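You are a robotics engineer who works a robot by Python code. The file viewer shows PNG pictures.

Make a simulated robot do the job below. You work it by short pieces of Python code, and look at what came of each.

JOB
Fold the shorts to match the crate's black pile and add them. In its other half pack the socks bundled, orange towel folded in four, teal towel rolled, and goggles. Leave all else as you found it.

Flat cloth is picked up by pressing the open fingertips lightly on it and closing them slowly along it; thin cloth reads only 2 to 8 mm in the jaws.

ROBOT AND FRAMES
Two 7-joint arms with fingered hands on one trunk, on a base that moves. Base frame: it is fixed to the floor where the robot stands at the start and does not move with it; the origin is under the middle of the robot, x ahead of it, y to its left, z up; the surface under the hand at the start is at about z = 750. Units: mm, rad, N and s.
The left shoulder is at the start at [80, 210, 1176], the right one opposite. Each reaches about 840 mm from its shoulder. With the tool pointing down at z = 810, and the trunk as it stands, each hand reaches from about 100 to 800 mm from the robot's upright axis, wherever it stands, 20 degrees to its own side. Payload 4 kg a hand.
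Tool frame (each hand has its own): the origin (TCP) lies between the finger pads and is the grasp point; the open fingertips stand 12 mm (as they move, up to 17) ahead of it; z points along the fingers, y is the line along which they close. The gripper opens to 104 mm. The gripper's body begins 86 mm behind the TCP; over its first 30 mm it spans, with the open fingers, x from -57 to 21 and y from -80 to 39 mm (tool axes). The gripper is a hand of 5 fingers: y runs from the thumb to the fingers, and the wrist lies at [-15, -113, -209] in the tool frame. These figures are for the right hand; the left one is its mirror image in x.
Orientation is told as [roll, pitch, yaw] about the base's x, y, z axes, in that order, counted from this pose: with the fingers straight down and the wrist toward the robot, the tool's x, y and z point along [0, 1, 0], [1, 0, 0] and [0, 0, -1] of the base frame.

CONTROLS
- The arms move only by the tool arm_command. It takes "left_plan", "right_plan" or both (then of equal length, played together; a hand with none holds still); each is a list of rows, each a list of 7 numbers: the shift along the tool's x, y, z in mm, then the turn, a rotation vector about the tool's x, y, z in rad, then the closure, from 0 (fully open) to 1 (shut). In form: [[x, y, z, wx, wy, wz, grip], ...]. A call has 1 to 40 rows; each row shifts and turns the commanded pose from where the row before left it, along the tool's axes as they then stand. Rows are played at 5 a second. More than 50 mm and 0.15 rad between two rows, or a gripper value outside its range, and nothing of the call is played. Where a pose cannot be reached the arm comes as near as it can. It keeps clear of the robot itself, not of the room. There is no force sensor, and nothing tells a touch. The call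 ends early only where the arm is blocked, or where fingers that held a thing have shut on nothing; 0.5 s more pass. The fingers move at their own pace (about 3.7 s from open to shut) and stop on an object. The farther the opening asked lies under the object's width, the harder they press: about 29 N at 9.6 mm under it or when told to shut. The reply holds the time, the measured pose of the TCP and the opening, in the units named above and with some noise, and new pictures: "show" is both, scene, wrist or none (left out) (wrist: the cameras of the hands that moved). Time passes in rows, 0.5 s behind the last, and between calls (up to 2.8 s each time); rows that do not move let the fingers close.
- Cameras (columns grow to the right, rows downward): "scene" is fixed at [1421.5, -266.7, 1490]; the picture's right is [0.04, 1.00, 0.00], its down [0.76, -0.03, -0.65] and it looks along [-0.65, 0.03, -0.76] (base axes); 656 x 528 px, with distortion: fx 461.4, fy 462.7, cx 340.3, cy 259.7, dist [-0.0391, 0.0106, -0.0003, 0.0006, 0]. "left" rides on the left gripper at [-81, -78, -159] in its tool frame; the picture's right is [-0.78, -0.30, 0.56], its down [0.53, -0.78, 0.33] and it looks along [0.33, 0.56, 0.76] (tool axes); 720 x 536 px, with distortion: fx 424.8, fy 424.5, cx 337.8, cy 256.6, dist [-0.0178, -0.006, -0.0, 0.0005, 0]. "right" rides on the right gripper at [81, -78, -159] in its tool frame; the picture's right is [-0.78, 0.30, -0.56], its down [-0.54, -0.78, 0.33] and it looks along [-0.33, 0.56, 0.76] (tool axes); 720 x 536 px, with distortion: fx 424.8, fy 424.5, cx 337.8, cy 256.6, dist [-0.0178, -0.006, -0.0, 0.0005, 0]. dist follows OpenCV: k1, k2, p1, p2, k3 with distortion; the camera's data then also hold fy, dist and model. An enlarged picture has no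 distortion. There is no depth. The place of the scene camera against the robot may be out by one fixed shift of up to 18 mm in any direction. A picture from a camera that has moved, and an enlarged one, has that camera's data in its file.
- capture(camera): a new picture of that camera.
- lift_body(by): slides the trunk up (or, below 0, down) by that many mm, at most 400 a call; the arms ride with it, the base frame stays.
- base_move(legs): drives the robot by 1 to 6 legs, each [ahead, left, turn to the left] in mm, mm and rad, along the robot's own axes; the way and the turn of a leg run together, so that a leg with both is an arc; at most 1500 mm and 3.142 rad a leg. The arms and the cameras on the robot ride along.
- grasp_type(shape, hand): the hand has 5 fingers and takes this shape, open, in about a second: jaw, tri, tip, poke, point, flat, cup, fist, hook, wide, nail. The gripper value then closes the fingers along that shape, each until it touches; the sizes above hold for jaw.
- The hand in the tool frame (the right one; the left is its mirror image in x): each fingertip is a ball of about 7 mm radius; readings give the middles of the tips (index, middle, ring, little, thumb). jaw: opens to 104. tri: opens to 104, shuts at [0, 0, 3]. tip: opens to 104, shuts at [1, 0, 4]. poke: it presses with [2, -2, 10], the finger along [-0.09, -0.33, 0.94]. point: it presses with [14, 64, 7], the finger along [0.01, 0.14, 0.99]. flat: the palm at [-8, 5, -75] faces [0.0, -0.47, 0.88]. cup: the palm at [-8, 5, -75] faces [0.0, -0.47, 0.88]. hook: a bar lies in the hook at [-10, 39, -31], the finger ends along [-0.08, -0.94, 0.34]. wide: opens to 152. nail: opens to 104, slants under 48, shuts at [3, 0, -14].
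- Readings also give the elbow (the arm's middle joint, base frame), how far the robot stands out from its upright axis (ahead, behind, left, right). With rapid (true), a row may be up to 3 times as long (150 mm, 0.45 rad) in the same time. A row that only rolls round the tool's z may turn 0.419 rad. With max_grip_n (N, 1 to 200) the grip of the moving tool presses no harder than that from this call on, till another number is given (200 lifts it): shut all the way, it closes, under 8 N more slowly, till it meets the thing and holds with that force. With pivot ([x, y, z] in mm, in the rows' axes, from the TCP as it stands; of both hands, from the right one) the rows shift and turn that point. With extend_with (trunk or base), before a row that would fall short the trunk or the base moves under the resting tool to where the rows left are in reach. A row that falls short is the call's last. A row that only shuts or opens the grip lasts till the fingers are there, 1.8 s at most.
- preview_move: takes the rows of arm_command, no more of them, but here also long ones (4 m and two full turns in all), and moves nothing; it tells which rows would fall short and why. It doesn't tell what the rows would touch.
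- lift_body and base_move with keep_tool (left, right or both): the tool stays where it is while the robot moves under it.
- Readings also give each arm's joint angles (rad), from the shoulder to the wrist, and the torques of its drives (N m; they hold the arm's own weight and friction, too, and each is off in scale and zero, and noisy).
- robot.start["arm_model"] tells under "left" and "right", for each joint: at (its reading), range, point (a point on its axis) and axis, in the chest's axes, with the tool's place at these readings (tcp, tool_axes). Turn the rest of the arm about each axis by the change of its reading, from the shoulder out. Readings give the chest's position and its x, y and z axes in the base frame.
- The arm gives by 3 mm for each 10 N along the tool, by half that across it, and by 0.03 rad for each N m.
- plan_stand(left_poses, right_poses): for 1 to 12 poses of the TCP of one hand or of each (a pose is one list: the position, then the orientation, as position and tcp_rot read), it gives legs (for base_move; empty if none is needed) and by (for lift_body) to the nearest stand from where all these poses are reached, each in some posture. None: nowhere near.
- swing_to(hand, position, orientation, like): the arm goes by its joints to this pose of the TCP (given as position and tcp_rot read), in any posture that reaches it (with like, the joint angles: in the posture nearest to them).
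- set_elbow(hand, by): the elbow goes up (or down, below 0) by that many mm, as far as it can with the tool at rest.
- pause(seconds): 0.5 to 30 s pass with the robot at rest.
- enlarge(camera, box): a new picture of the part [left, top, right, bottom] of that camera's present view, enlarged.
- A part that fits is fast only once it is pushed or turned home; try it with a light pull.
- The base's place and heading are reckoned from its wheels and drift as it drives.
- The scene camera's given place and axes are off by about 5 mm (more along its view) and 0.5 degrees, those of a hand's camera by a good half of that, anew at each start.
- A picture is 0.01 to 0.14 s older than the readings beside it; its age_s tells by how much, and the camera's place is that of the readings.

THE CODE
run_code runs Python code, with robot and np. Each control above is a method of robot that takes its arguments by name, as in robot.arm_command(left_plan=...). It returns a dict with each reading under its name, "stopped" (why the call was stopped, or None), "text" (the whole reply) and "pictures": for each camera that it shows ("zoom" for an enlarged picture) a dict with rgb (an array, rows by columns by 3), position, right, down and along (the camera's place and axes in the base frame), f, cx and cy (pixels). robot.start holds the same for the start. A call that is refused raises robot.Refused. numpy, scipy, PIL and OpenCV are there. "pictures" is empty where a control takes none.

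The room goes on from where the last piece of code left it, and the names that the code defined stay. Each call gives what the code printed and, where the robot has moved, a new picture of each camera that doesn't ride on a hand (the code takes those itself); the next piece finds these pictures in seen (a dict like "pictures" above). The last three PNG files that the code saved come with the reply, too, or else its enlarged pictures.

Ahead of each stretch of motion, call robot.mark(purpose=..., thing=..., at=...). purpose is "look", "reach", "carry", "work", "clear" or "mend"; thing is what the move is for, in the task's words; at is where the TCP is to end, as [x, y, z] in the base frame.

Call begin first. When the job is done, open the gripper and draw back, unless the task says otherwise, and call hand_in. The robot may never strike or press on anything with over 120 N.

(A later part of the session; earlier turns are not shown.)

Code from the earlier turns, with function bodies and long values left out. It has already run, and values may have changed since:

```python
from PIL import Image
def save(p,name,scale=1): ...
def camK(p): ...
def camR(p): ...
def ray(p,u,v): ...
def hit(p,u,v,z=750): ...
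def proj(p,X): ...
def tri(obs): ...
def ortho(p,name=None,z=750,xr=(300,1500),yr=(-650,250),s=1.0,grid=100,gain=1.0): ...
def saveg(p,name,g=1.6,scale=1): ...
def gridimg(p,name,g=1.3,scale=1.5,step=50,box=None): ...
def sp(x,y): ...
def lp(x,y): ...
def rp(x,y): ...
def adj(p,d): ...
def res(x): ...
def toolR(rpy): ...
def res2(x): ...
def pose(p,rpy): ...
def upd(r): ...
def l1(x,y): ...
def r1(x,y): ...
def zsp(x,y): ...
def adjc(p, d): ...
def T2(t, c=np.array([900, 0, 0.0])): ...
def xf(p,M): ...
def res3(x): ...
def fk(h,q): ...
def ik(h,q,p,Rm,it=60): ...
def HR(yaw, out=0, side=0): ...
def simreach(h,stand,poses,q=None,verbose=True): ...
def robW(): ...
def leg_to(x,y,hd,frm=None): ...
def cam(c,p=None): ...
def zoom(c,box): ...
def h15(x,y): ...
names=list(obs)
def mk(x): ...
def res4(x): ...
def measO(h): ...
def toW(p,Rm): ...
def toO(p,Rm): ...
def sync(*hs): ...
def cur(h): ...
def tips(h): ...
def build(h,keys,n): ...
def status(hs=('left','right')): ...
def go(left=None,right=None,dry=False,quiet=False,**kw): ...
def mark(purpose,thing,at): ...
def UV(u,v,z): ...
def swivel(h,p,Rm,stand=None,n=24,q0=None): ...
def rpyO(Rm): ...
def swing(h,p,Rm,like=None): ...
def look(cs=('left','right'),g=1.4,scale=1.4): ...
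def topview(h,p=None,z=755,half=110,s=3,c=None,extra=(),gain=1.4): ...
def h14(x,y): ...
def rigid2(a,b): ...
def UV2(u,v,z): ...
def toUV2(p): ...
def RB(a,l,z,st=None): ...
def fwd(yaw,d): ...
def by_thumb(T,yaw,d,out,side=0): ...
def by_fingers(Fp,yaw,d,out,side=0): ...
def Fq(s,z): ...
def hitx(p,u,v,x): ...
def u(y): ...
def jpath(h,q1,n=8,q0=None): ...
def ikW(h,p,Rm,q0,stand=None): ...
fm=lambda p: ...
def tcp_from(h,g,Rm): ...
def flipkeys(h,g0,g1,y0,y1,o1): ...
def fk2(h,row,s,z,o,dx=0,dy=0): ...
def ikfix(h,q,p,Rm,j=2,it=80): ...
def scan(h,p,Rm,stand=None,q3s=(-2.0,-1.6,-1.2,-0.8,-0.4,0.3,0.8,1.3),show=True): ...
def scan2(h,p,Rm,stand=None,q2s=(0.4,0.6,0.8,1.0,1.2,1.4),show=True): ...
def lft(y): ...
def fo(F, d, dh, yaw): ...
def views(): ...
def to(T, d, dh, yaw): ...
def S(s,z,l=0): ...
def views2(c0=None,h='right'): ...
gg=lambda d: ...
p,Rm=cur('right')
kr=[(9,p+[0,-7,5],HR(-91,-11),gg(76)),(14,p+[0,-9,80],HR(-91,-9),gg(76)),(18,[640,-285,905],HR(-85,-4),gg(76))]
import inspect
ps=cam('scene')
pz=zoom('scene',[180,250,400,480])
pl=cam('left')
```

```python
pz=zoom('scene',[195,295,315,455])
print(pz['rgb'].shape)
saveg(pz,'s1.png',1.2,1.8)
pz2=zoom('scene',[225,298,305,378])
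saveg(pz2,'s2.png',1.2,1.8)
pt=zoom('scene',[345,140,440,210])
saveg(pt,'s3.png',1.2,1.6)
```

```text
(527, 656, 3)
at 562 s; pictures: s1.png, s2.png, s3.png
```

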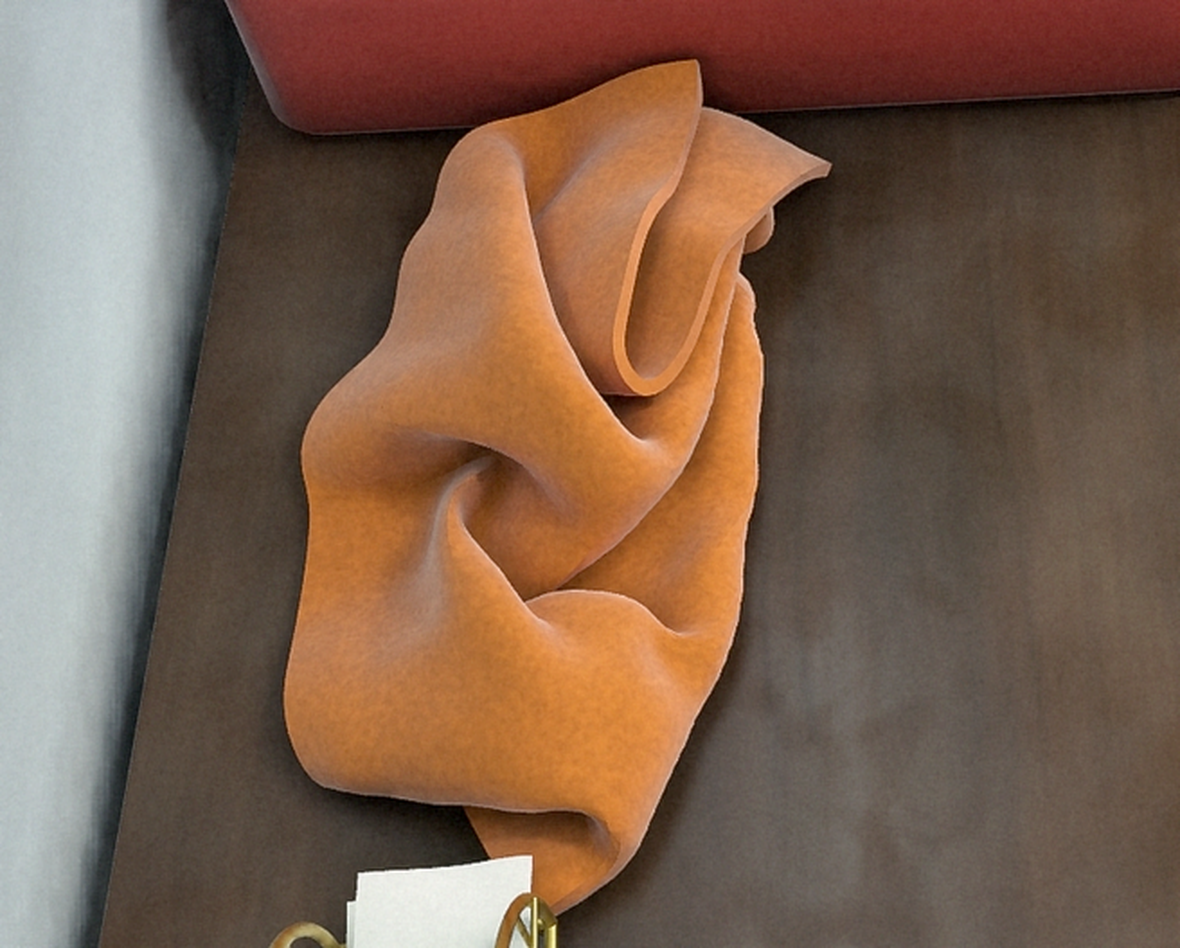

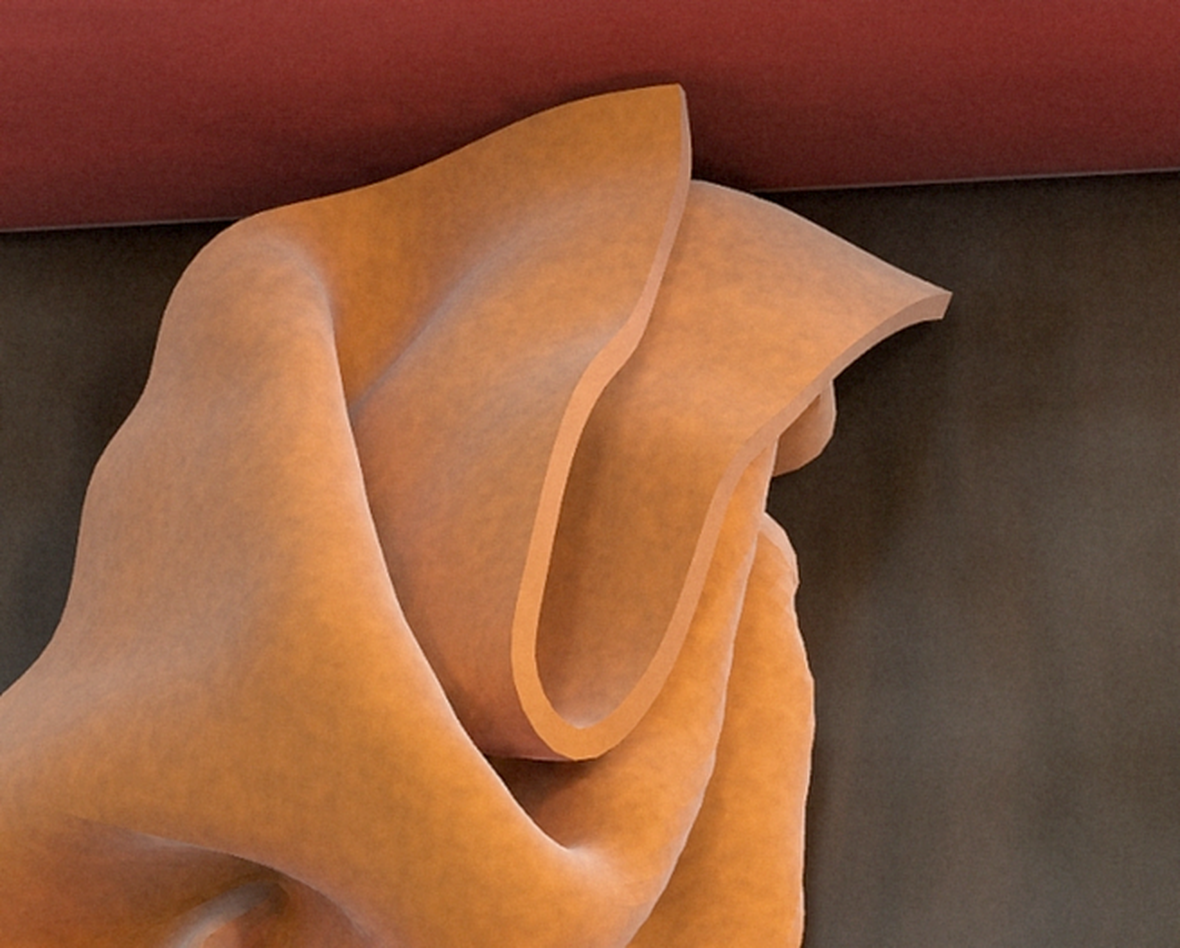

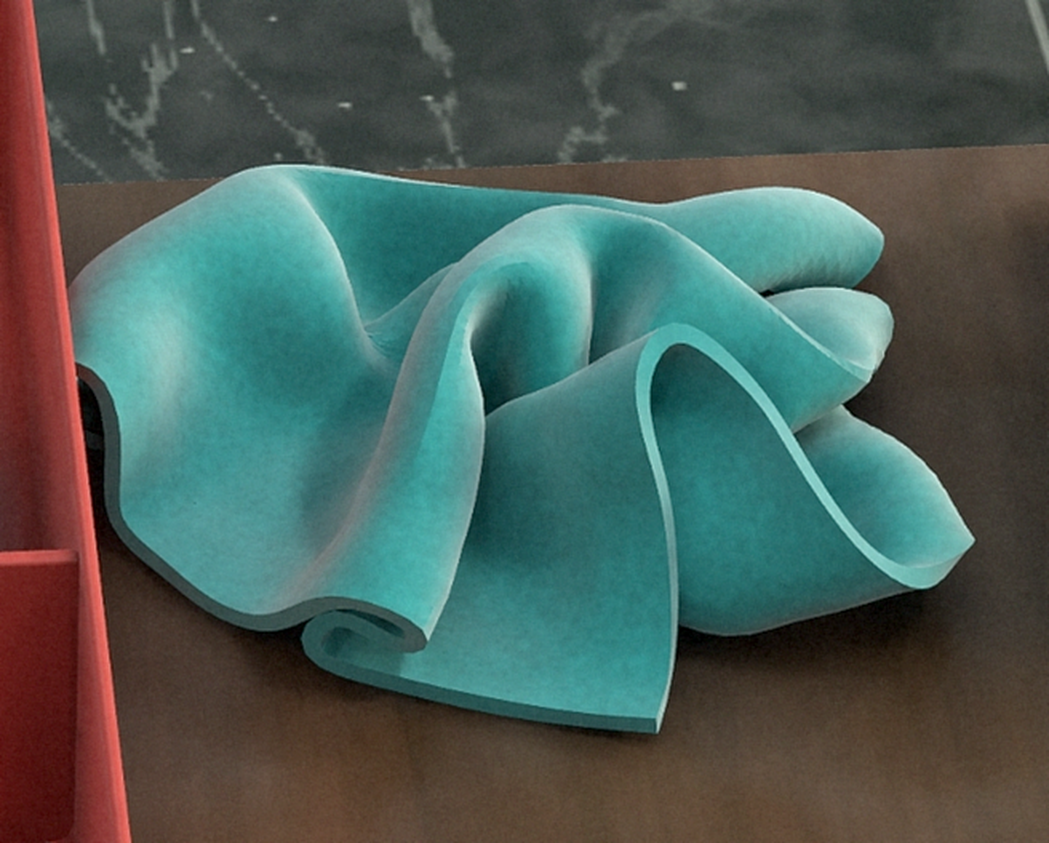

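```python
k=1.8
for nm,(uu,vv) in dict(A=(682,88),B=(948,300),U=(580,745),B2=(750,445),B3=(700,183),A2=(600,370),h=(820,440),h2=(780,525)).items():
    print(nm,[np.round(hit(pz2,uu/k,vv/k,zz),0) for zz in (755,775,795,815)])
print(pz2['position'],pz2['f'])
pts=[(682,88),(683,190),(640,320),(590,380),(550,480),(522,640),(535,715),(580,745),(630,715),(690,610),(725,490),(750,445),(830,375),(890,325),(948,305)]
Pp=np.array([hit(pz2,a_/k,b_/k,795) for a_,b_ in pts])
print(np.linalg.norm(np.diff(Pp,axis=0),axis=1).sum())
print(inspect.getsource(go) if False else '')
print(robW())
```

```text
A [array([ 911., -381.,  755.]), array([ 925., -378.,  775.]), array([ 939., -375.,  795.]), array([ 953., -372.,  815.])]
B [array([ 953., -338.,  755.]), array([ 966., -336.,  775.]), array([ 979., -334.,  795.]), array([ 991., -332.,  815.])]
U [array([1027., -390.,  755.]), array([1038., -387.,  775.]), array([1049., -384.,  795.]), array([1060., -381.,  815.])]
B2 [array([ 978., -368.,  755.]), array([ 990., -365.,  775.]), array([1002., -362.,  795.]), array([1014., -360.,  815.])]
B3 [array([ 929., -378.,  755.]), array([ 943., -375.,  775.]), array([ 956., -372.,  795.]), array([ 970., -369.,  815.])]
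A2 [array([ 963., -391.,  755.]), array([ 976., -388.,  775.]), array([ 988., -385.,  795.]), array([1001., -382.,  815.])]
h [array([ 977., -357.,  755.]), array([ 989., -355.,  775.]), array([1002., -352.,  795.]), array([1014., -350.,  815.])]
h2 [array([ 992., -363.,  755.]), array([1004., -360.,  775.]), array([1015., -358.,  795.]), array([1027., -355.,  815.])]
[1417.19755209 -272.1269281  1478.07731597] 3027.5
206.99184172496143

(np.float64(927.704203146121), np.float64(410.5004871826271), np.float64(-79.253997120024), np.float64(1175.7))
at 562 s; pictures: none, as the robot has not moved
```

```python
print(cur('left')[0],cur('right')[0])
for yaw,out in [(-105,45),(-105,35),(-110,50),(-100,55)]:
    for pz_ in [(978,-350,790)]:
        print(yaw,out)
        scan2('left',np.array(pz_,float),HR(yaw,out))
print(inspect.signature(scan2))
go(left=[(14,(1030,-190,880),HR(-105,45),0.3),(20,(985,-300,795),HR(-105,45),0.3),(23,(978,-350,790),HR(-105,45),0.3)],dry=True)
```

```text
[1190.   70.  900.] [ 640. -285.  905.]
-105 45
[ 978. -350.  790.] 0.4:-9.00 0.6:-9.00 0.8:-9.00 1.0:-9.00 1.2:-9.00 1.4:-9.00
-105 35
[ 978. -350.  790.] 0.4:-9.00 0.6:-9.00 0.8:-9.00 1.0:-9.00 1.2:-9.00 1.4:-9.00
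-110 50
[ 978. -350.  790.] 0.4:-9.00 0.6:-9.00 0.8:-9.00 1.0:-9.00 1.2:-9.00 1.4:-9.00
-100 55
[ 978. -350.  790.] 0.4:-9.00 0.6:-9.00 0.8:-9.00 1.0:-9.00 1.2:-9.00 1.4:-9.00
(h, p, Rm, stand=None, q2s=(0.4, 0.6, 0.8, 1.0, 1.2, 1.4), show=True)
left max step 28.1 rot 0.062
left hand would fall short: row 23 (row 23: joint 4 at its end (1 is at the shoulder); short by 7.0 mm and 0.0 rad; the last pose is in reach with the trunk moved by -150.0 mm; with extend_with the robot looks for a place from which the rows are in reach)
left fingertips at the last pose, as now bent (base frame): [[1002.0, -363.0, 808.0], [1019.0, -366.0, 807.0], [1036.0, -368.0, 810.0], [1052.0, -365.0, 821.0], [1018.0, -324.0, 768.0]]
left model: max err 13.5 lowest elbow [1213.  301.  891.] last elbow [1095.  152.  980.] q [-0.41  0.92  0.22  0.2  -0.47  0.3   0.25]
at 562 s; pictures: scene
```

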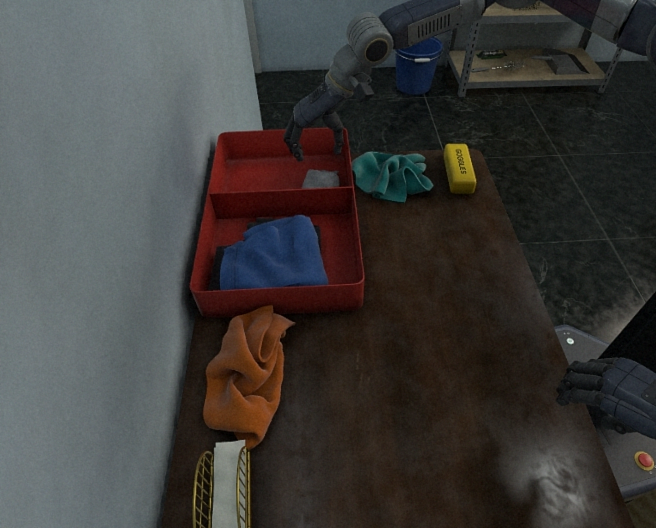

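```python
L=[(14,(1025,-200,955),HR(-105,40),0.3)]
R=[(3,(655,-265,945),HR(-82,2),0.42),(14,(830,-130,990),HR(-60,30),0.35)]
go(left=L,right=R,dry=True)
```

```text
left max step 22.9 rot 0.058
right max step 28.8 rot 0.056
every row is in reach
left fingertips at the last pose, as now bent (base frame): [[1044.0, -213.0, 971.0], [1060.0, -216.0, 970.0], [1077.0, -218.0, 973.0], [1093.0, -216.0, 985.0], [1060.0, -171.0, 935.0]]
right fingertips at the last pose, as now bent (base frame): [[884.0, -153.0, 1005.0], [869.0, -162.0, 1005.0], [854.0, -169.0, 1009.0], [839.0, -175.0, 1021.0], [842.0, -101.0, 968.0]]
left model: max err 0.1 lowest elbow [1275.  231.  943.] last elbow [1275.  231.  943.] q [ 0.44  0.71 -1.16  1.59  0.02 -0.63  0.64]
right model: max err 0.0 lowest elbow [ 461.  198. 1109.] last elbow [ 461.  198. 1109.] q [ 1.35  1.33 -1.71  2.09  0.53 -0.58  0.86]
at 562 s; pictures: scene
```

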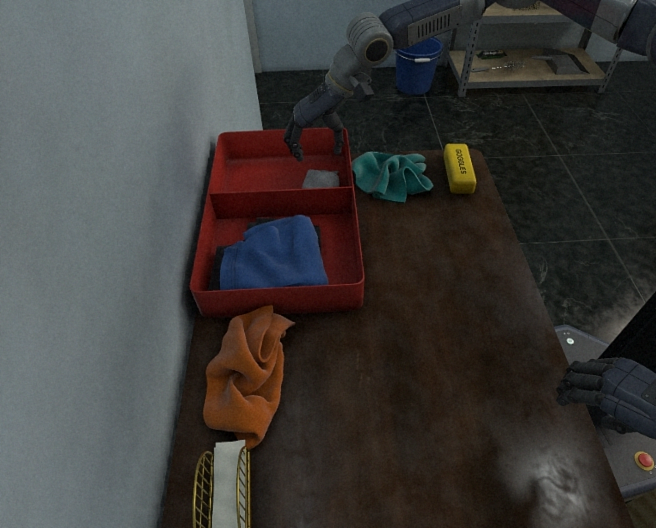

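```python
mark('reach','orange towel',(978,-345,790))
go(left=L,right=R)
status()
```

```text
left at [1024.1 -200.4  956.4] off [-0.9 -0.4  1.4] rot off [-0.  -0.1 -0.2] open 70.5 elbow [1275.  231.  942.] q [ 0.44  0.71 -1.15  1.61  0.04 -0.64  0.62] tq [0.75, 9.37, 3.53, 5.72, -0.51, 1.07, -0.08]
   tips [[-6.7, 42.8, 3.8], [12.0, 43.0, 4.0], [28.8, 44.3, 0.6], [41.8, 45.1, -13.0], [1.6, -43.8, 2.9]] low z [974.  974.  977.5 988.4 919. ]
right at [ 830.8 -130.9  989.8] off [ 0.8 -0.9 -0.2] rot off [0.4 0.3 0.2] open 65.8 elbow [ 460.  195. 1106.] q [ 1.34  1.33 -1.69  2.1   0.56 -0.6   0.83] tq [0.36, 8.39, 6.82, 2.4, -0.35, 1.28, 0.02]
   tips [[6.4, 40.3, 3.6], [-11.3, 39.6, 4.7], [-27.9, 41.6, -0.3], [-41.7, 39.6, -12.4], [0.3, -41.3, 2.6]] low z [ 999.5  998.2 1003.6 1013.2  960.2]
t 566.3 chest z 1173.9
left at [1024.1 -200.4  956.4] off [-0.9 -0.4  1.4] rot off [-0.  -0.1 -0.2] open 70.5 elbow [1275.  231.  942.] q [ 0.44  0.71 -1.15  1.61  0.04 -0.64  0.62] tq [0.75, 9.37, 3.53, 5.72, -0.51, 1.07, -0.08]
   tips [[-6.7, 42.8, 3.8], [12.0, 43.0, 4.0], [28.8, 44.3, 0.6], [41.8, 45.1, -13.0], [1.6, -43.8, 2.9]] low z [974.  974.  977.5 988.4 919. ]
right at [ 830.8 -130.9  989.8] off [ 0.8 -0.9 -0.2] rot off [0.4 0.3 0.2] open 65.8 elbow [ 460.  195. 1106.] q [ 1.34  1.33 -1.69  2.1   0.56 -0.6   0.83] tq [0.36, 8.39, 6.82, 2.4, -0.35, 1.28, 0.02]
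   tips [[6.4, 40.3, 3.6], [-11.3, 39.6, 4.7], [-27.9, 41.6, -0.3], [-41.7, 39.6, -12.4], [0.3, -41.3, 2.6]] low z [ 999.5  998.2 1003.6 1013.2  960.2]
t 566.3 chest z 1173.9
at 566 s; pictures: scene
```

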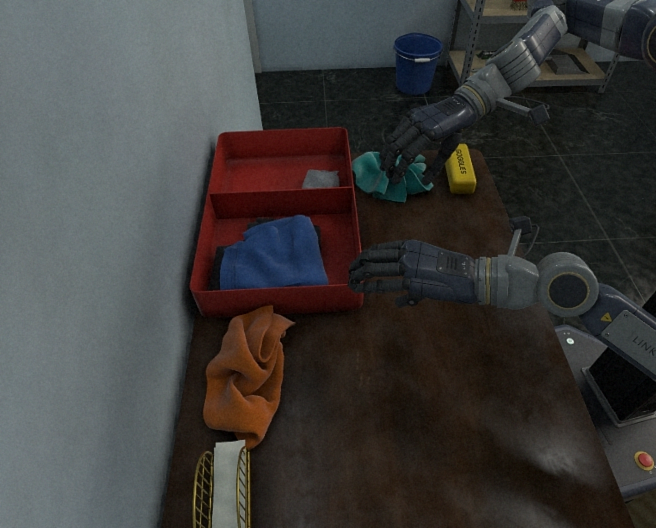

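```python
pl0=cam('left'); pr0=cam('right')
r=robot.lift_body(by=-80); upd(r); sync()
status()
pl=cam('left'); pr=cam('right')
saveg(pl,'s1.png',1.3,1.4); saveg(pr,'s2.png',1.3,1.4)
```

```text
left at [1024.4 -199.8  876.9] off [0. 0. 0.] rot off [0. 0. 0.] open 70.5 elbow [1277.  231.  864.] q [ 0.45  0.72 -1.17  1.61  0.03 -0.64  0.64] tq [0.85, 8.48, 3.64, 5.21, -0.7, 1.21, -0.02]
   tips [[-6.7, 42.8, 3.8], [12.0, 43.0, 4.0], [28.8, 44.3, 0.6], [41.8, 45.1, -13.0], [1.6, -43.8, 2.9]] low z [894.5 894.5 898.  908.9 839.5]
right at [ 830.8 -130.4  911. ] off [0. 0. 0.] rot off [0. 0. 0.] open 65.8 elbow [ 460.  196. 1027.] q [ 1.35  1.33 -1.7   2.1   0.53 -0.59  0.85] tq [0.67, 7.76, 6.57, 2.02, -0.44, 1.34, 0.0]
   tips [[6.4, 40.3, 3.6], [-11.3, 39.6, 4.7], [-27.9, 41.6, -0.3], [-41.7, 39.6, -12.4], [0.3, -41.3, 2.6]] low z [921.  919.8 925.2 934.7 881.1]
t 567.9 chest z 1095.6
at 568 s; pictures: scene, s1.png, s2.png
```

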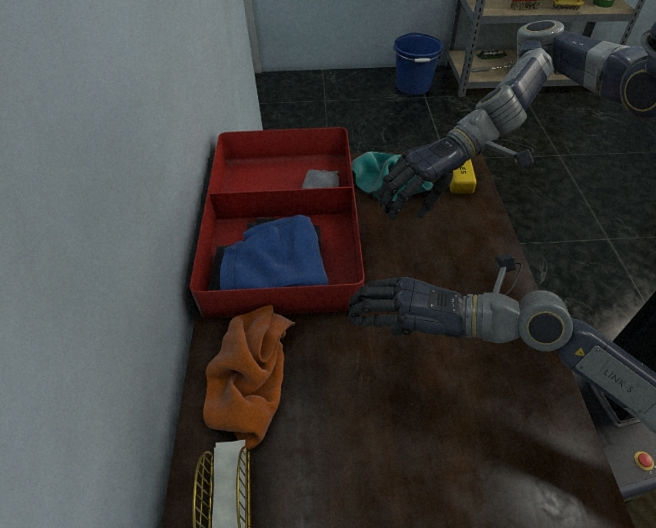

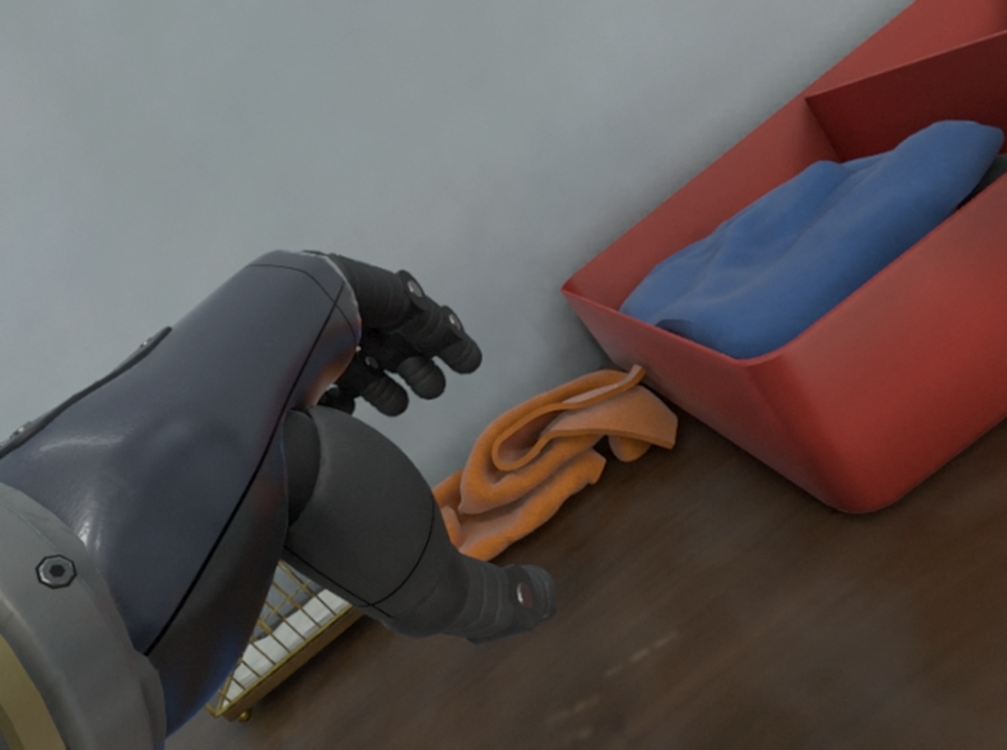

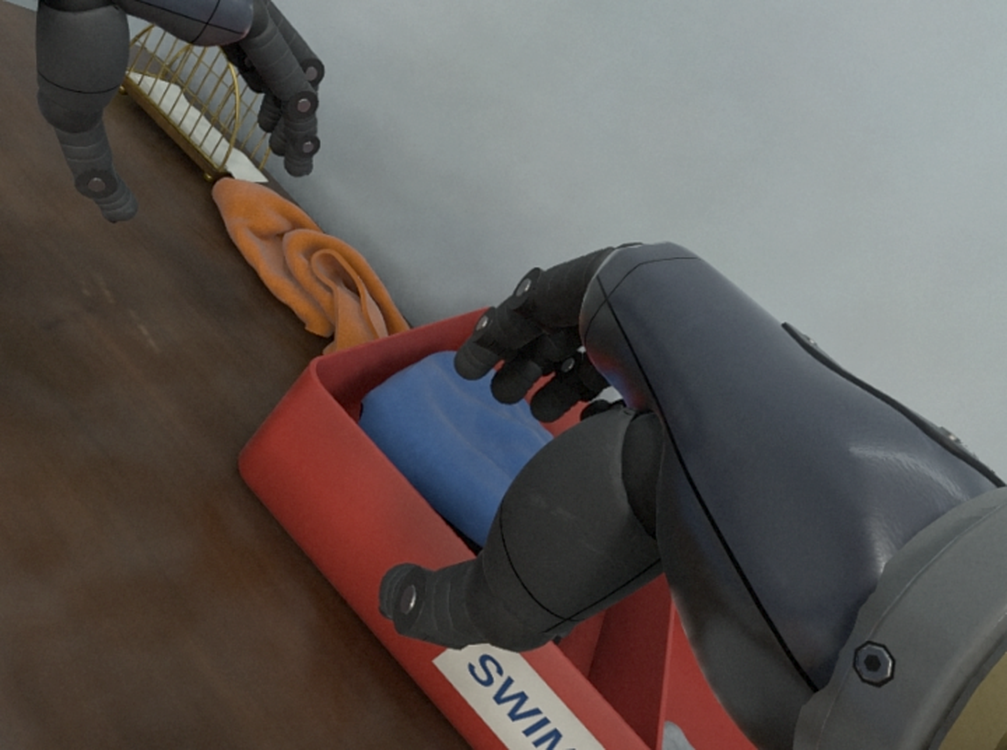

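```python
zl=zoom('left',[310,240,510,400])
saveg(zl,'s1.png',1.3,1.6)
print(zl['rgb'].shape)
```

```text
(540, 720, 3)
at 568 s; pictures: s1.png
```

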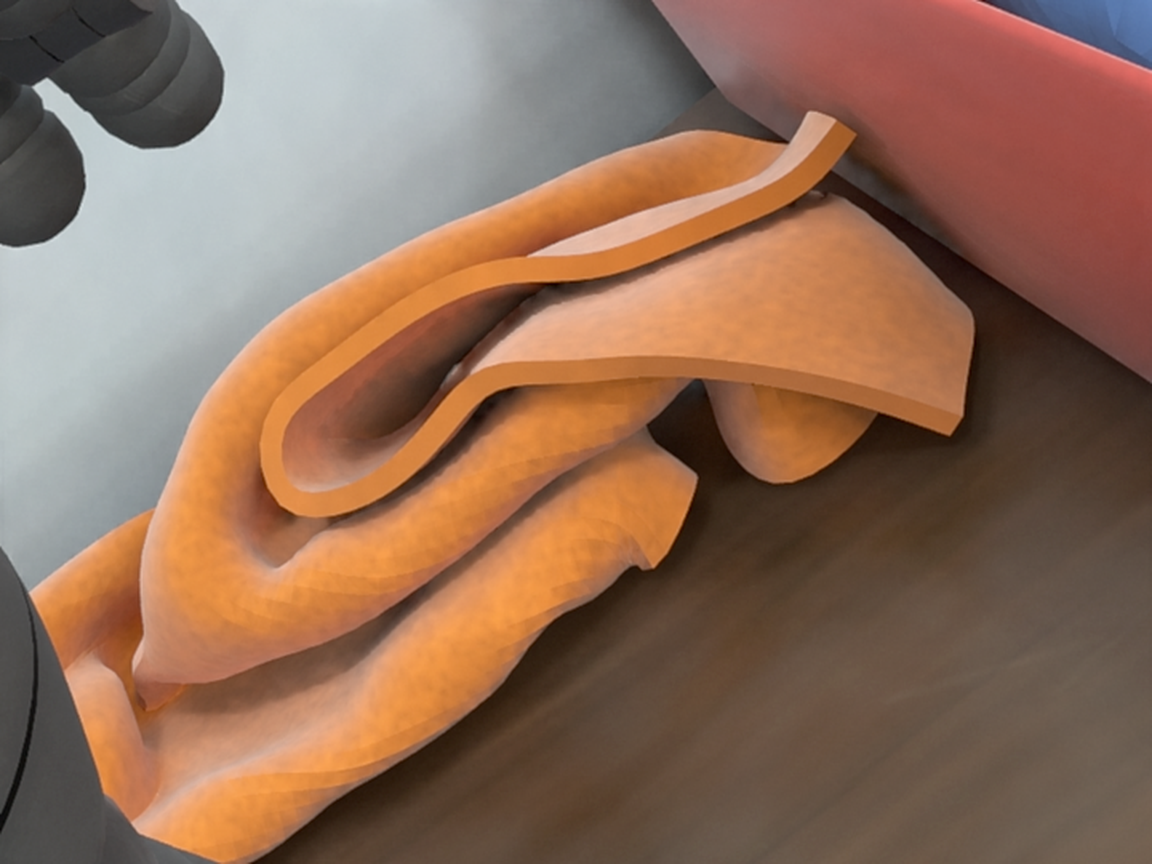

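```python
k=1.8;m=1.6
for nm,s_,l_ in [('B',(952,293),(963,415)),('A',(682,88),(835,120)),('U',(580,745),(280,495)),('B2',(748,443),(495,365)),('knob',(815,462),(780,480)),('B3',(720,186),(835,197))]:
    print(nm,tri([(pz2,s_[0]/k,s_[1]/k),(zl,l_[0]/m,l_[1]/m)]))
print('crate bottom',hit(zl,1150/m,382/m,750),hit(zl,850/m,185/m,750))
```

```text
B (array([ 953.51222755, -337.10994565,  757.8373524 ]), [np.float64(0.012259697852122156), np.float64(0.012259697852149901)])
A (array([ 936.92283487, -375.85031027,  792.33610312]), [np.float64(0.09123296059192304), np.float64(0.09123296059195932)])
U (array([1049.92688931, -383.59159364,  796.80682505]), [np.float64(0.018711999745873398), np.float64(0.01871199974612834)])
B2 (array([1005.5687317 , -361.82094694,  801.02866281]), [np.float64(0.2541211057178796), np.float64(0.25412110571798985)])
knob (array([ 981.43118153, -357.61666035,  756.02595008]), [np.float64(0.25150645314023795), np.float64(0.25150645314025166)])
B3 (array([ 946.44067561, -371.03373355,  782.52069141]), [np.float64(1.7930278050424389), np.float64(1.7930278050426236)])
crate bottom [ 929.72712212 -326.33056498  750.        ] [ 932.34283305 -443.40460455  750.        ]
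at 568 s; pictures: none, as the robot has not moved
```

```python
def dens(pts,n=12):
    pts=np.array(pts,float); out=[]
    for i in range(len(pts)-1):
        for t in np.linspace(0,1,n,endpoint=False): out.append(pts[i]*(1-t)+pts[i+1]*t)
    out.append(pts[-1]); return np.array(out)
def match(p1,pts1,k1,p2,curve2,k2):
    C=dens(curve2); res=[]
    for s_ in pts1:
        best=min(((tri([(p1,s_[0]/k1,s_[1]/k1),(p2,c_[0]/k2,c_[1]/k2)]),c_) for c_ in C),key=lambda t:t[0][1][0])
        print(s_,np.round(best[0][0],1),round(float(best[0][1][0]),2),np.round(best[1])); res.append(best[0][0])
    return np.array(res)
EA=match(pz2,[(682,88),(685,140),(680,200),(660,260),(635,325),(592,378),(560,450),(535,550),(522,640)],1.8,zl,[(845,125),(800,175),(765,197),(680,237),(600,265),(520,270),(470,280),(400,315),(330,365),(280,410),(270,460)],1.6)
print(np.linalg.norm(np.diff(EA,axis=0),axis=1).sum())
# rim of crate end wall
ps=cam('scene')
print([np.round(hit(pz,a_,b_,832),1) for a_,b_ in [(200,91),(300,86),(400,82),(480,77)]])
```

```text
(682, 88) [ 935.9 -376.1  790.6] 0.1 [845. 125.]
(685, 140) [ 944.3 -375.4  789.1] 0.09 [811. 162.]
(680, 200) [ 956.1 -375.4  790.1] 0.19 [751. 204.]
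(660, 260) [ 967.5 -377.6  791.7] 0.01 [687. 234.]
(635, 325) [ 981.1 -380.1  795.3] 0.0 [607. 263.]
(592, 378) [ 994.6 -384.6  802.8] 0.06 [512. 272.]
(560, 450) [1008.8 -387.7  806.7] 0.11 [429. 300.]
(535, 550) [1024.7 -390.2  807.1] 0.21 [353. 348.]
(522, 640) [1038.5 -391.1  806.4] 0.07 [292. 399.]
107.49266932022958
[array([ 995.4, -462.8,  832. ]), array([ 994.7, -412.5,  832. ]), array([ 994.6, -362. ,  832. ]), array([ 993.5, -321.5,  832. ])]
at 568 s; pictures: none, as the robot has not moved
```

```python
mark('reach','orange towel',(962,-392,793))
r=robot.base_move(legs=[leg_to(929,411,-90)],keep_tool='left'); upd(r); print(r['stopped']); sync()
status(); print(robW())
yaw=-106;out=38
def KT(T,d,yaw=yaw,out=out):
    return by_thumb(np.array(T,float),yaw,d,out)
print(KT((963,-388,783),50))
```

```text
stopped in leg 1: the robot was blocked; the commanded pose is now the measured one
left at [1027.4 -199.8  877. ] off [0. 0. 0.] rot off [0. 0. 0.] open 70.6 elbow [1273.  230.  856.] q [ 0.54  0.67 -1.16  1.66  0.03 -0.67  0.6 ] tq [0.33, 7.87, 3.78, 5.48, -0.58, 1.17, -0.02]
   tips [[-6.7, 42.8, 3.8], [12.0, 43.0, 4.0], [28.8, 44.3, 0.6], [41.8, 45.1, -13.0], [1.6, -43.8, 2.9]] low z [894.3 894.4 897.9 909.  839.9]
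right at [ 799.2 -123.9  910.3] off [0. 0. 0.] rot off [0. 0. 0.] open 65.8 elbow [ 449.  225. 1027.] q [ 1.35  1.33 -1.7   2.1   0.53 -0.59  0.85] tq [0.4, 7.65, 6.83, 2.16, -0.39, 1.23, 0.01]
   tips [[6.4, 40.3, 3.6], [-11.3, 39.6, 4.7], [-27.9, 41.6, -0.3], [-41.7, 39.6, -12.4], [0.3, -41.3, 2.6]] low z [920.2 919.  924.4 934.  880.5]
t 570.4 chest z 1095.6
(np.float64(927.7009934154977), np.float64(410.4005387077548), np.float64(-82.69069378700651), np.float64(1095.6))
(array([ 958.07896789, -405.16167845,  800.75556914]), array([[ 0.9612617 , -0.2172052 , -0.1696993 ],
       [-0.27563736, -0.75748455, -0.59181179],
       [ 0.        ,  0.61566148, -0.78801075]]), 0.6538461538461539)
at 570 s; pictures: scene
```

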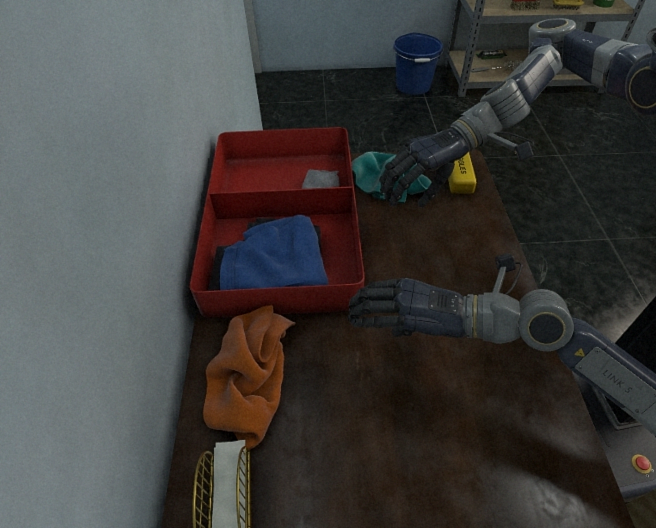

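```python
print(r['text'])
print({k:v for k,v in r.items() if k not in ('text','pictures','left','right')})
pz=zoom('scene',[480,200,656,528]); saveg(pz,'s1.png',1.5,1.6)
```

```text
clock: 570.4
left_position: [1058.3, -189.9, 877.0]
left_tcp_rot: [0.007, -0.691, -1.8]
left_grip_width: 70.6
left_shape: jaw
left_fingertips: [[-6.7, 42.8, 3.8], [12.0, 43.0, 4.0], [28.8, 44.3, 0.6], [41.8, 45.1, -13.0], [1.6, -43.8, 2.9]]
left_joint angles: [0.543, 0.672, -1.164, 1.665, 0.028, -0.67, 0.597]
left_joint torques: [0.33, 7.87, 3.78, 5.48, -0.58, 1.17, -0.02]
left_elbow: [1290.0, 248.0, 856.0]
right_position: [827.8, -121.4, 910.3]
right_tcp_rot: [-0.005, -0.522, -1.068]
right_grip_width: 65.8
right_shape: jaw
right_fingertips: [[6.4, 40.3, 3.6], [-11.3, 39.6, 4.7], [-27.9, 41.6, -0.3], [-41.7, 39.6, -12.4], [0.3, -41.3, 2.6]]
right_joint angles: [1.347, 1.332, -1.7, 2.103, 0.532, -0.588, 0.846]
right_joint torques: [0.4, 7.65, 6.83, 2.16, -0.39, 1.23, 0.01]
right_elbow: [467.0, 216.0, 1027.0]
trunk travel left (down, up): [-471.0, 369.0]
robot x, y, heading: [942.4, 420.5, -1.413]
stands out: [670.0, 270.0, 390.0, 570.0]
chest position: [939.1, 416.8, 1095.6]
chest axes: [[0.159, -0.9873, -0.0023], [0.9873, 0.159, 0.0007], [-0.0003, -0.0024, 1.0]]
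stopped in leg 1: the robot was blocked; the commanded pose is now the measured one
{'stopped': 'stopped in leg 1: the robot was blocked; the commanded pose is now the measured one', 'clock': 570.4, 'left_position': [1058.3, -189.9, 877.0], 'left_tcp_rot': [0.007, -0.691, -1.8], 'left_grip_width': 70.6, 'left_shape': 'jaw', 'left_fingertips': [[-6.7, 42.8, 3.8], [12.0, 43.0, 4.0], [28.8, 44.3, 0.6], [41.8, 45.1, -13.0], [1.6, -43.8, 2.9]], 'left_joint angles': [0.543, 0.672, -1.164, 1.665, 0.028, -0.67, 0.597], 'left_joint torques': [0.33, 7.87, 3.78, 5.48, -0.58, 1.17, -0.02], 'left_elbow': [1290.0, 248.0, 856.0], 'right_position': [827.8, -121.4, 910.3], 'right_tcp_rot': [-0.005, -0.522, -1.068], 'right_grip_width': 65.8, 'right_shape': 'jaw', 'right_fingertips': [[6.4, 40.3, 3.6], [-11.3, 39.6, 4.7], [-27.9, 41.6, -0.3], [-41.7, 39.6, -12.4], [0.3, -41.3, 2.6]], 'right_joint angles': [1.347, 1.332, -1.7, 2.103, 0.532, -0.588, 0.846], 'right_joint torques': [0.4, 7.65, 6.83, 2.16, -0.39, 1.23, 0.01], 'right_elbow': [467.0, 216.0, 1027.0], 'trunk travel left (down, up)': [-471.0, 369.0], 'robot x, y, heading': [942.4, 420.5, -1.413], 'stands out': [670.0, 270.0, 390.0, 570.0], 'chest position': [939.1, 416.8, 1095.6], 'chest axes': [[0.159, -0.9873, -0.0023], [0.9873, 0.159, 0.0007], [-0.0003, -0.0024, 1.0]], 'stopped in leg 1': 'the robot was blocked; the commanded pose is now the measured one'}
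at 570 s; pictures: s1.png
```

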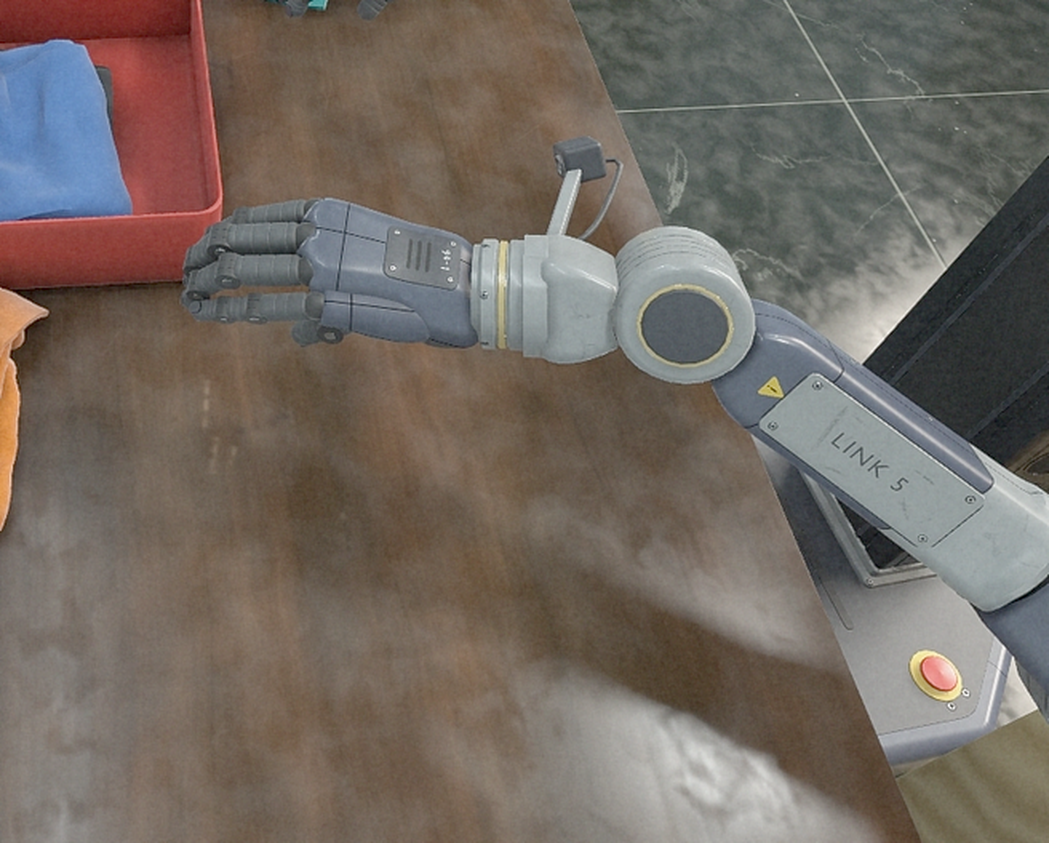

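```python
p0,R0,g0=KT((968,-350,793),50)
L=[(5,(1003,-280,880),HR(-105,39),0.5),(10,p0+[0,0,60],R0,g0)]
R=[(10,(805,-110,975),HR(-60,30),0.35)]
go(left=L,right=R,dry=True)
```

```text
left max step 20.5 rot 0.386
right max step 6.6 rot 0.188
left hand would fall short: row 4, 5, 6, 7 (row 4: joint 4 at its end (1 is at the shoulder); short by 8.0 mm and 0.14 rad; another posture of the arm reaches the last pose; with extend_with the robot looks for a place from which the rows are in reach)
left fingertips at the last pose, as now bent (base frame): [[986.0, -393.0, 894.0], [1003.0, -397.0, 894.0], [1019.0, -400.0, 897.0], [1034.0, -396.0, 909.0], [1008.0, -327.0, 841.0]]
right fingertips at the last pose, as now bent (base frame): [[798.0, -113.0, 992.0], [794.0, -99.0, 984.0], [791.0, -82.0, 980.0], [794.0, -64.0, 982.0], [870.0, -110.0, 956.0]]
left model: max err 94.8 lowest elbow [1352.  196.  951.] last elbow [1200.   92.  973.] q [-0.    1.17 -1.17  0.7   0.18 -0.31  0.87]
right model: max err 0.3 lowest elbow [781. 171. 833.] last elbow [867. 174. 863.] q [-0.66  0.75  0.12  1.56 -1.53 -1.96  1.44]
at 570 s; pictures: scene
```

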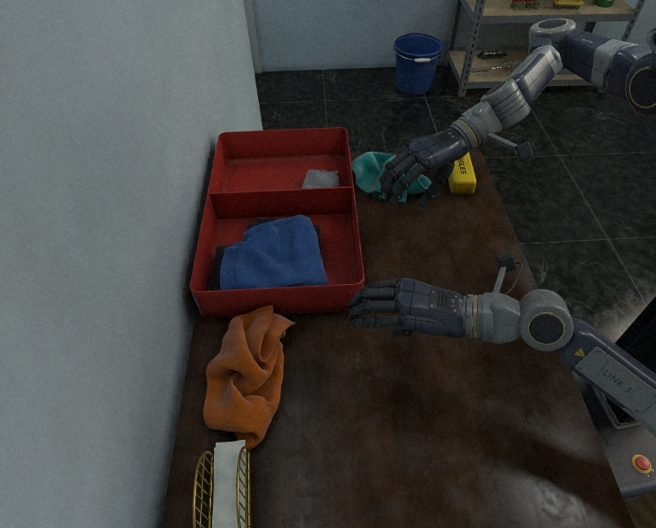

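```python
Rg=R0.copy()
R0=np.array([[0,1,0],[1,0,0],[0,0,-1.]])
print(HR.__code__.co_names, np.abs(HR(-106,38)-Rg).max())
used=set()
import types
for nm,f_ in list(globals().items()):
    if isinstance(f_,types.FunctionType):
        def names(co):
            s_=set(co.co_names)
            for c_ in co.co_consts:
                if isinstance(c_,types.CodeType): s_|=names(c_)
            return s_
        used|={n_ for n_ in names(f_.__code__) if n_ in globals() and not isinstance(globals()[n_],(types.FunctionType,types.ModuleType))}
print(sorted(used))
pA,RA,gA=KT((968,-350,793),50)
KL=[(5,(1003,-280,880),HR(-105,39),0.5),(10,pA+[0,0,60],RA,gA)]
KR=[(10,(805,-110,975),HR(-60,30),0.35)]
go(left=KL,right=KR,dry=True)
```

```text
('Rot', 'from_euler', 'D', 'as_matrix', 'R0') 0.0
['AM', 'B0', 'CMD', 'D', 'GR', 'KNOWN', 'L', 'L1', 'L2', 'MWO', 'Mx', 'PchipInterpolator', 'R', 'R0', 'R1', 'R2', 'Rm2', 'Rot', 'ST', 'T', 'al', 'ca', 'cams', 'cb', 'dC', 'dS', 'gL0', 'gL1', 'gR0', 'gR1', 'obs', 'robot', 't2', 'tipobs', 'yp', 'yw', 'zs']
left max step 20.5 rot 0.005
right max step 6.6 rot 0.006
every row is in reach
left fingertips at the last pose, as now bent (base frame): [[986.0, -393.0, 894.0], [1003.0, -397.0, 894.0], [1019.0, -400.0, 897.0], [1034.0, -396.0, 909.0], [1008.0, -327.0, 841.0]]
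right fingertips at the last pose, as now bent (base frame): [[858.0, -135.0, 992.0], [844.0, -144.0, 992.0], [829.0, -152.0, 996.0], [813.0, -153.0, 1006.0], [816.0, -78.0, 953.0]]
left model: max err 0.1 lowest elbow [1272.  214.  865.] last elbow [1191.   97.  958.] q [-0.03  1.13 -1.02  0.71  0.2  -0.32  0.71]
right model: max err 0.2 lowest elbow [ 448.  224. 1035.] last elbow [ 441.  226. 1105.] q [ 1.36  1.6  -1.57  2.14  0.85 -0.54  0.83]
at 570 s; pictures: scene
```

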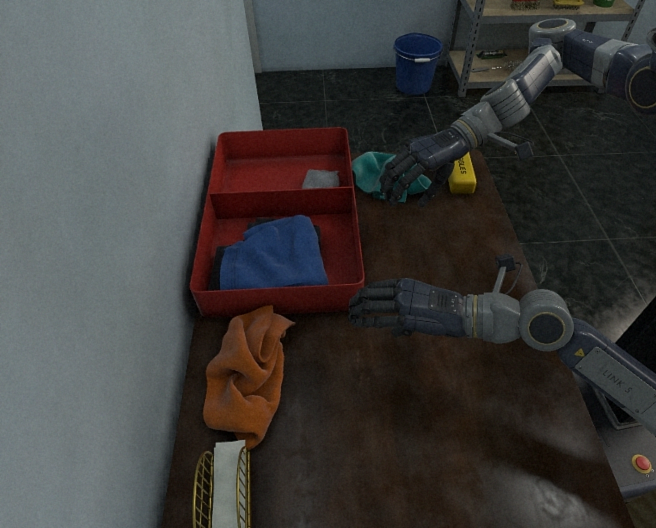

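```python
for nm,f_ in list(globals().items()):
    if isinstance(f_,types.FunctionType) and ({'L','R'}&names(f_.__code__)): print('uses L/R:',nm)
go(left=KL,right=KR,quiet=True)
r=robot.lift_body(by=-58); upd(r); print(r['stopped']); sync()
status()
zl=zoom('left',[240,160,560,400]); saveg(zl,'s1.png',1.3,1.4)
pz=zoom('scene',[205,280,365,400]); saveg(pz,'s2.png',1.3,1.5)
```

```text
uses L/R: mk
None
left at [ 963.9 -366.8  813.5] off [0. 0. 0.] rot off [0. 0. 0.] open 35.8 elbow [1195.   99.  898.] q [-0.01  1.12 -1.02  0.74  0.18 -0.33  0.74] tq [0.38, 14.6, 3.08, 4.8, -0.29, 1.17, -0.04]
   tips [[-5.9, 24.8, 3.6], [10.6, 24.8, 3.8], [28.7, 25.7, 0.9], [41.8, 27.2, -12.3], [0.5, -26.0, 2.9]] low z [819.  818.8 821.6 832.8 788.1]
right at [ 805.5 -109.6  918.6] off [0. 0. 0.] rot off [0. 0. 0.] open 65.8 elbow [ 440.  226. 1046.] q [ 1.36  1.6  -1.56  2.16  0.85 -0.56  0.83] tq [-0.08, 7.78, 6.56, -0.91, -0.4, 1.12, 0.05]
   tips [[6.4, 40.3, 3.6], [-11.3, 39.6, 4.7], [-27.9, 41.6, -0.3], [-41.7, 39.6, -12.4], [0.3, -41.3, 2.6]] low z [928.6 927.4 932.8 942.3 888.7]
t 574.7 chest z 1037.7
at 575 s; pictures: scene, s1.png, s2.png
```

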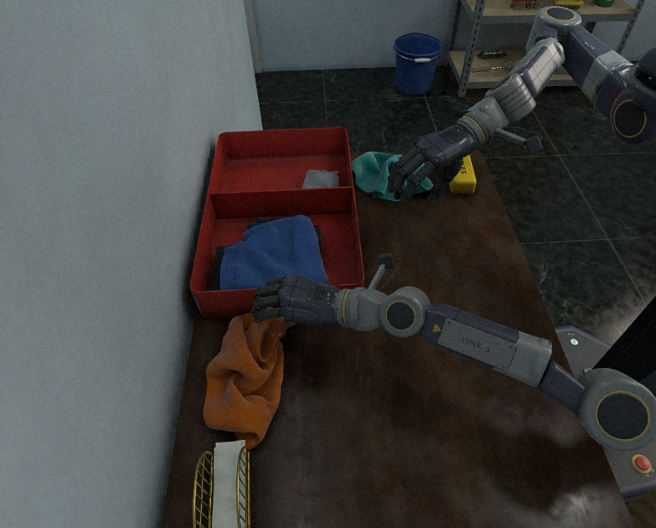

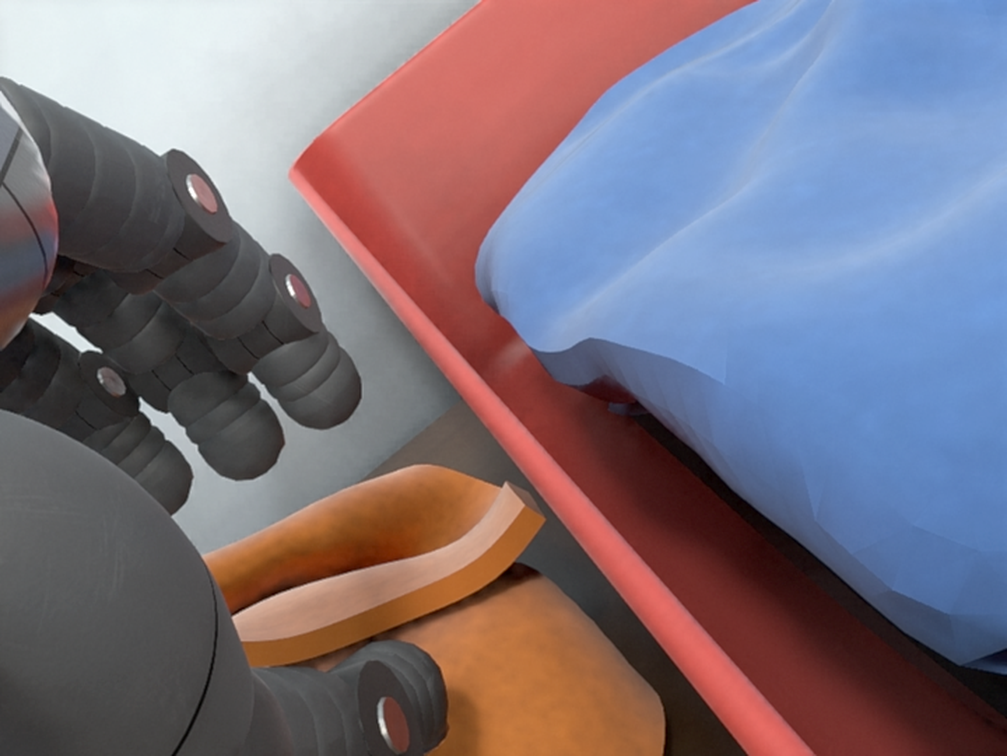

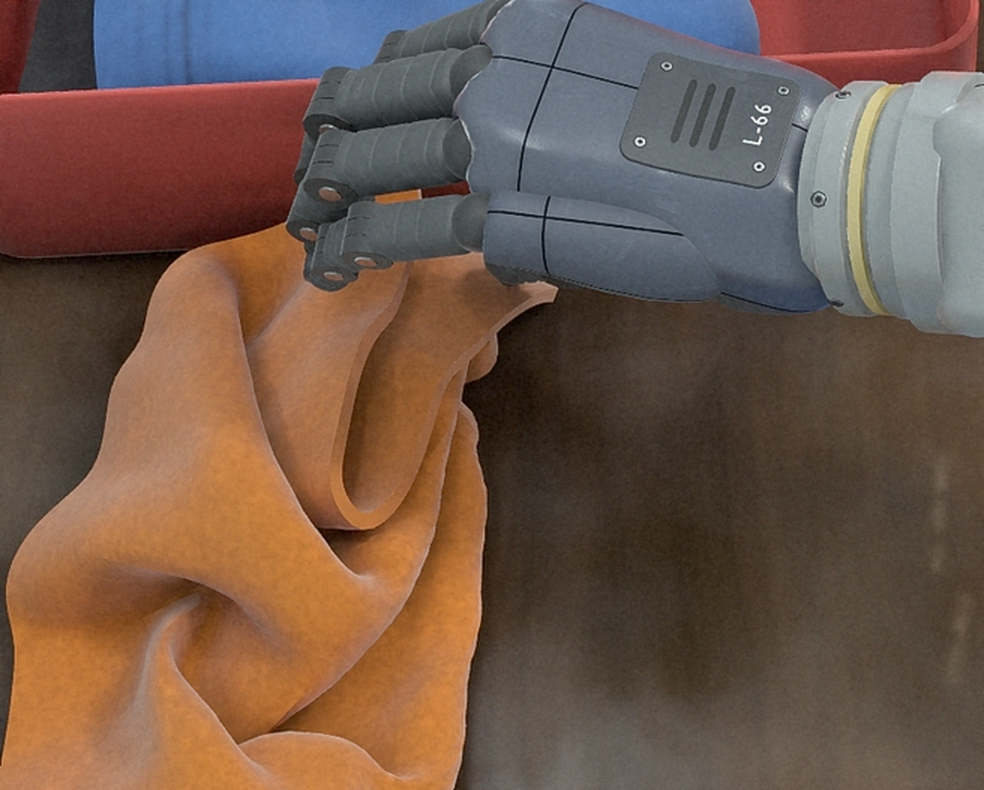

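```python
KL=[(3,*KT((966,-360,777),50)),(5,*KT((965,-374,777),50)),(8,*KT((963,-393,781),48))]
go(left=KL)
zl=zoom('left',[240,160,560,400]); saveg(zl,'s1.png',1.3,1.4)
pz=zoom('scene',[205,280,365,400]); saveg(pz,'s2.png',1.3,1.5)
```

```text
left at [ 958.1 -411.1  797.6] off [-0.1 -1.7 -0.5] rot off [ 0.  -0.3 -0.3] open 34.2 elbow [1142.   71.  959.] q [-0.21  1.31 -1.45  0.22  0.79 -0.04  0.61] tq [0.71, 16.52, 2.01, 1.93, -0.24, 1.04, -0.02]
   tips [[-5.6, 24.1, 3.9], [10.9, 24.0, 4.5], [28.3, 24.9, 1.1], [42.0, 26.6, -11.6], [-0.5, -24.9, 3.1]] low z [802.3 801.8 805.2 816.3 772.9]
t 577.1 chest z 1037.7
at 577 s; pictures: scene, s1.png, s2.png
```

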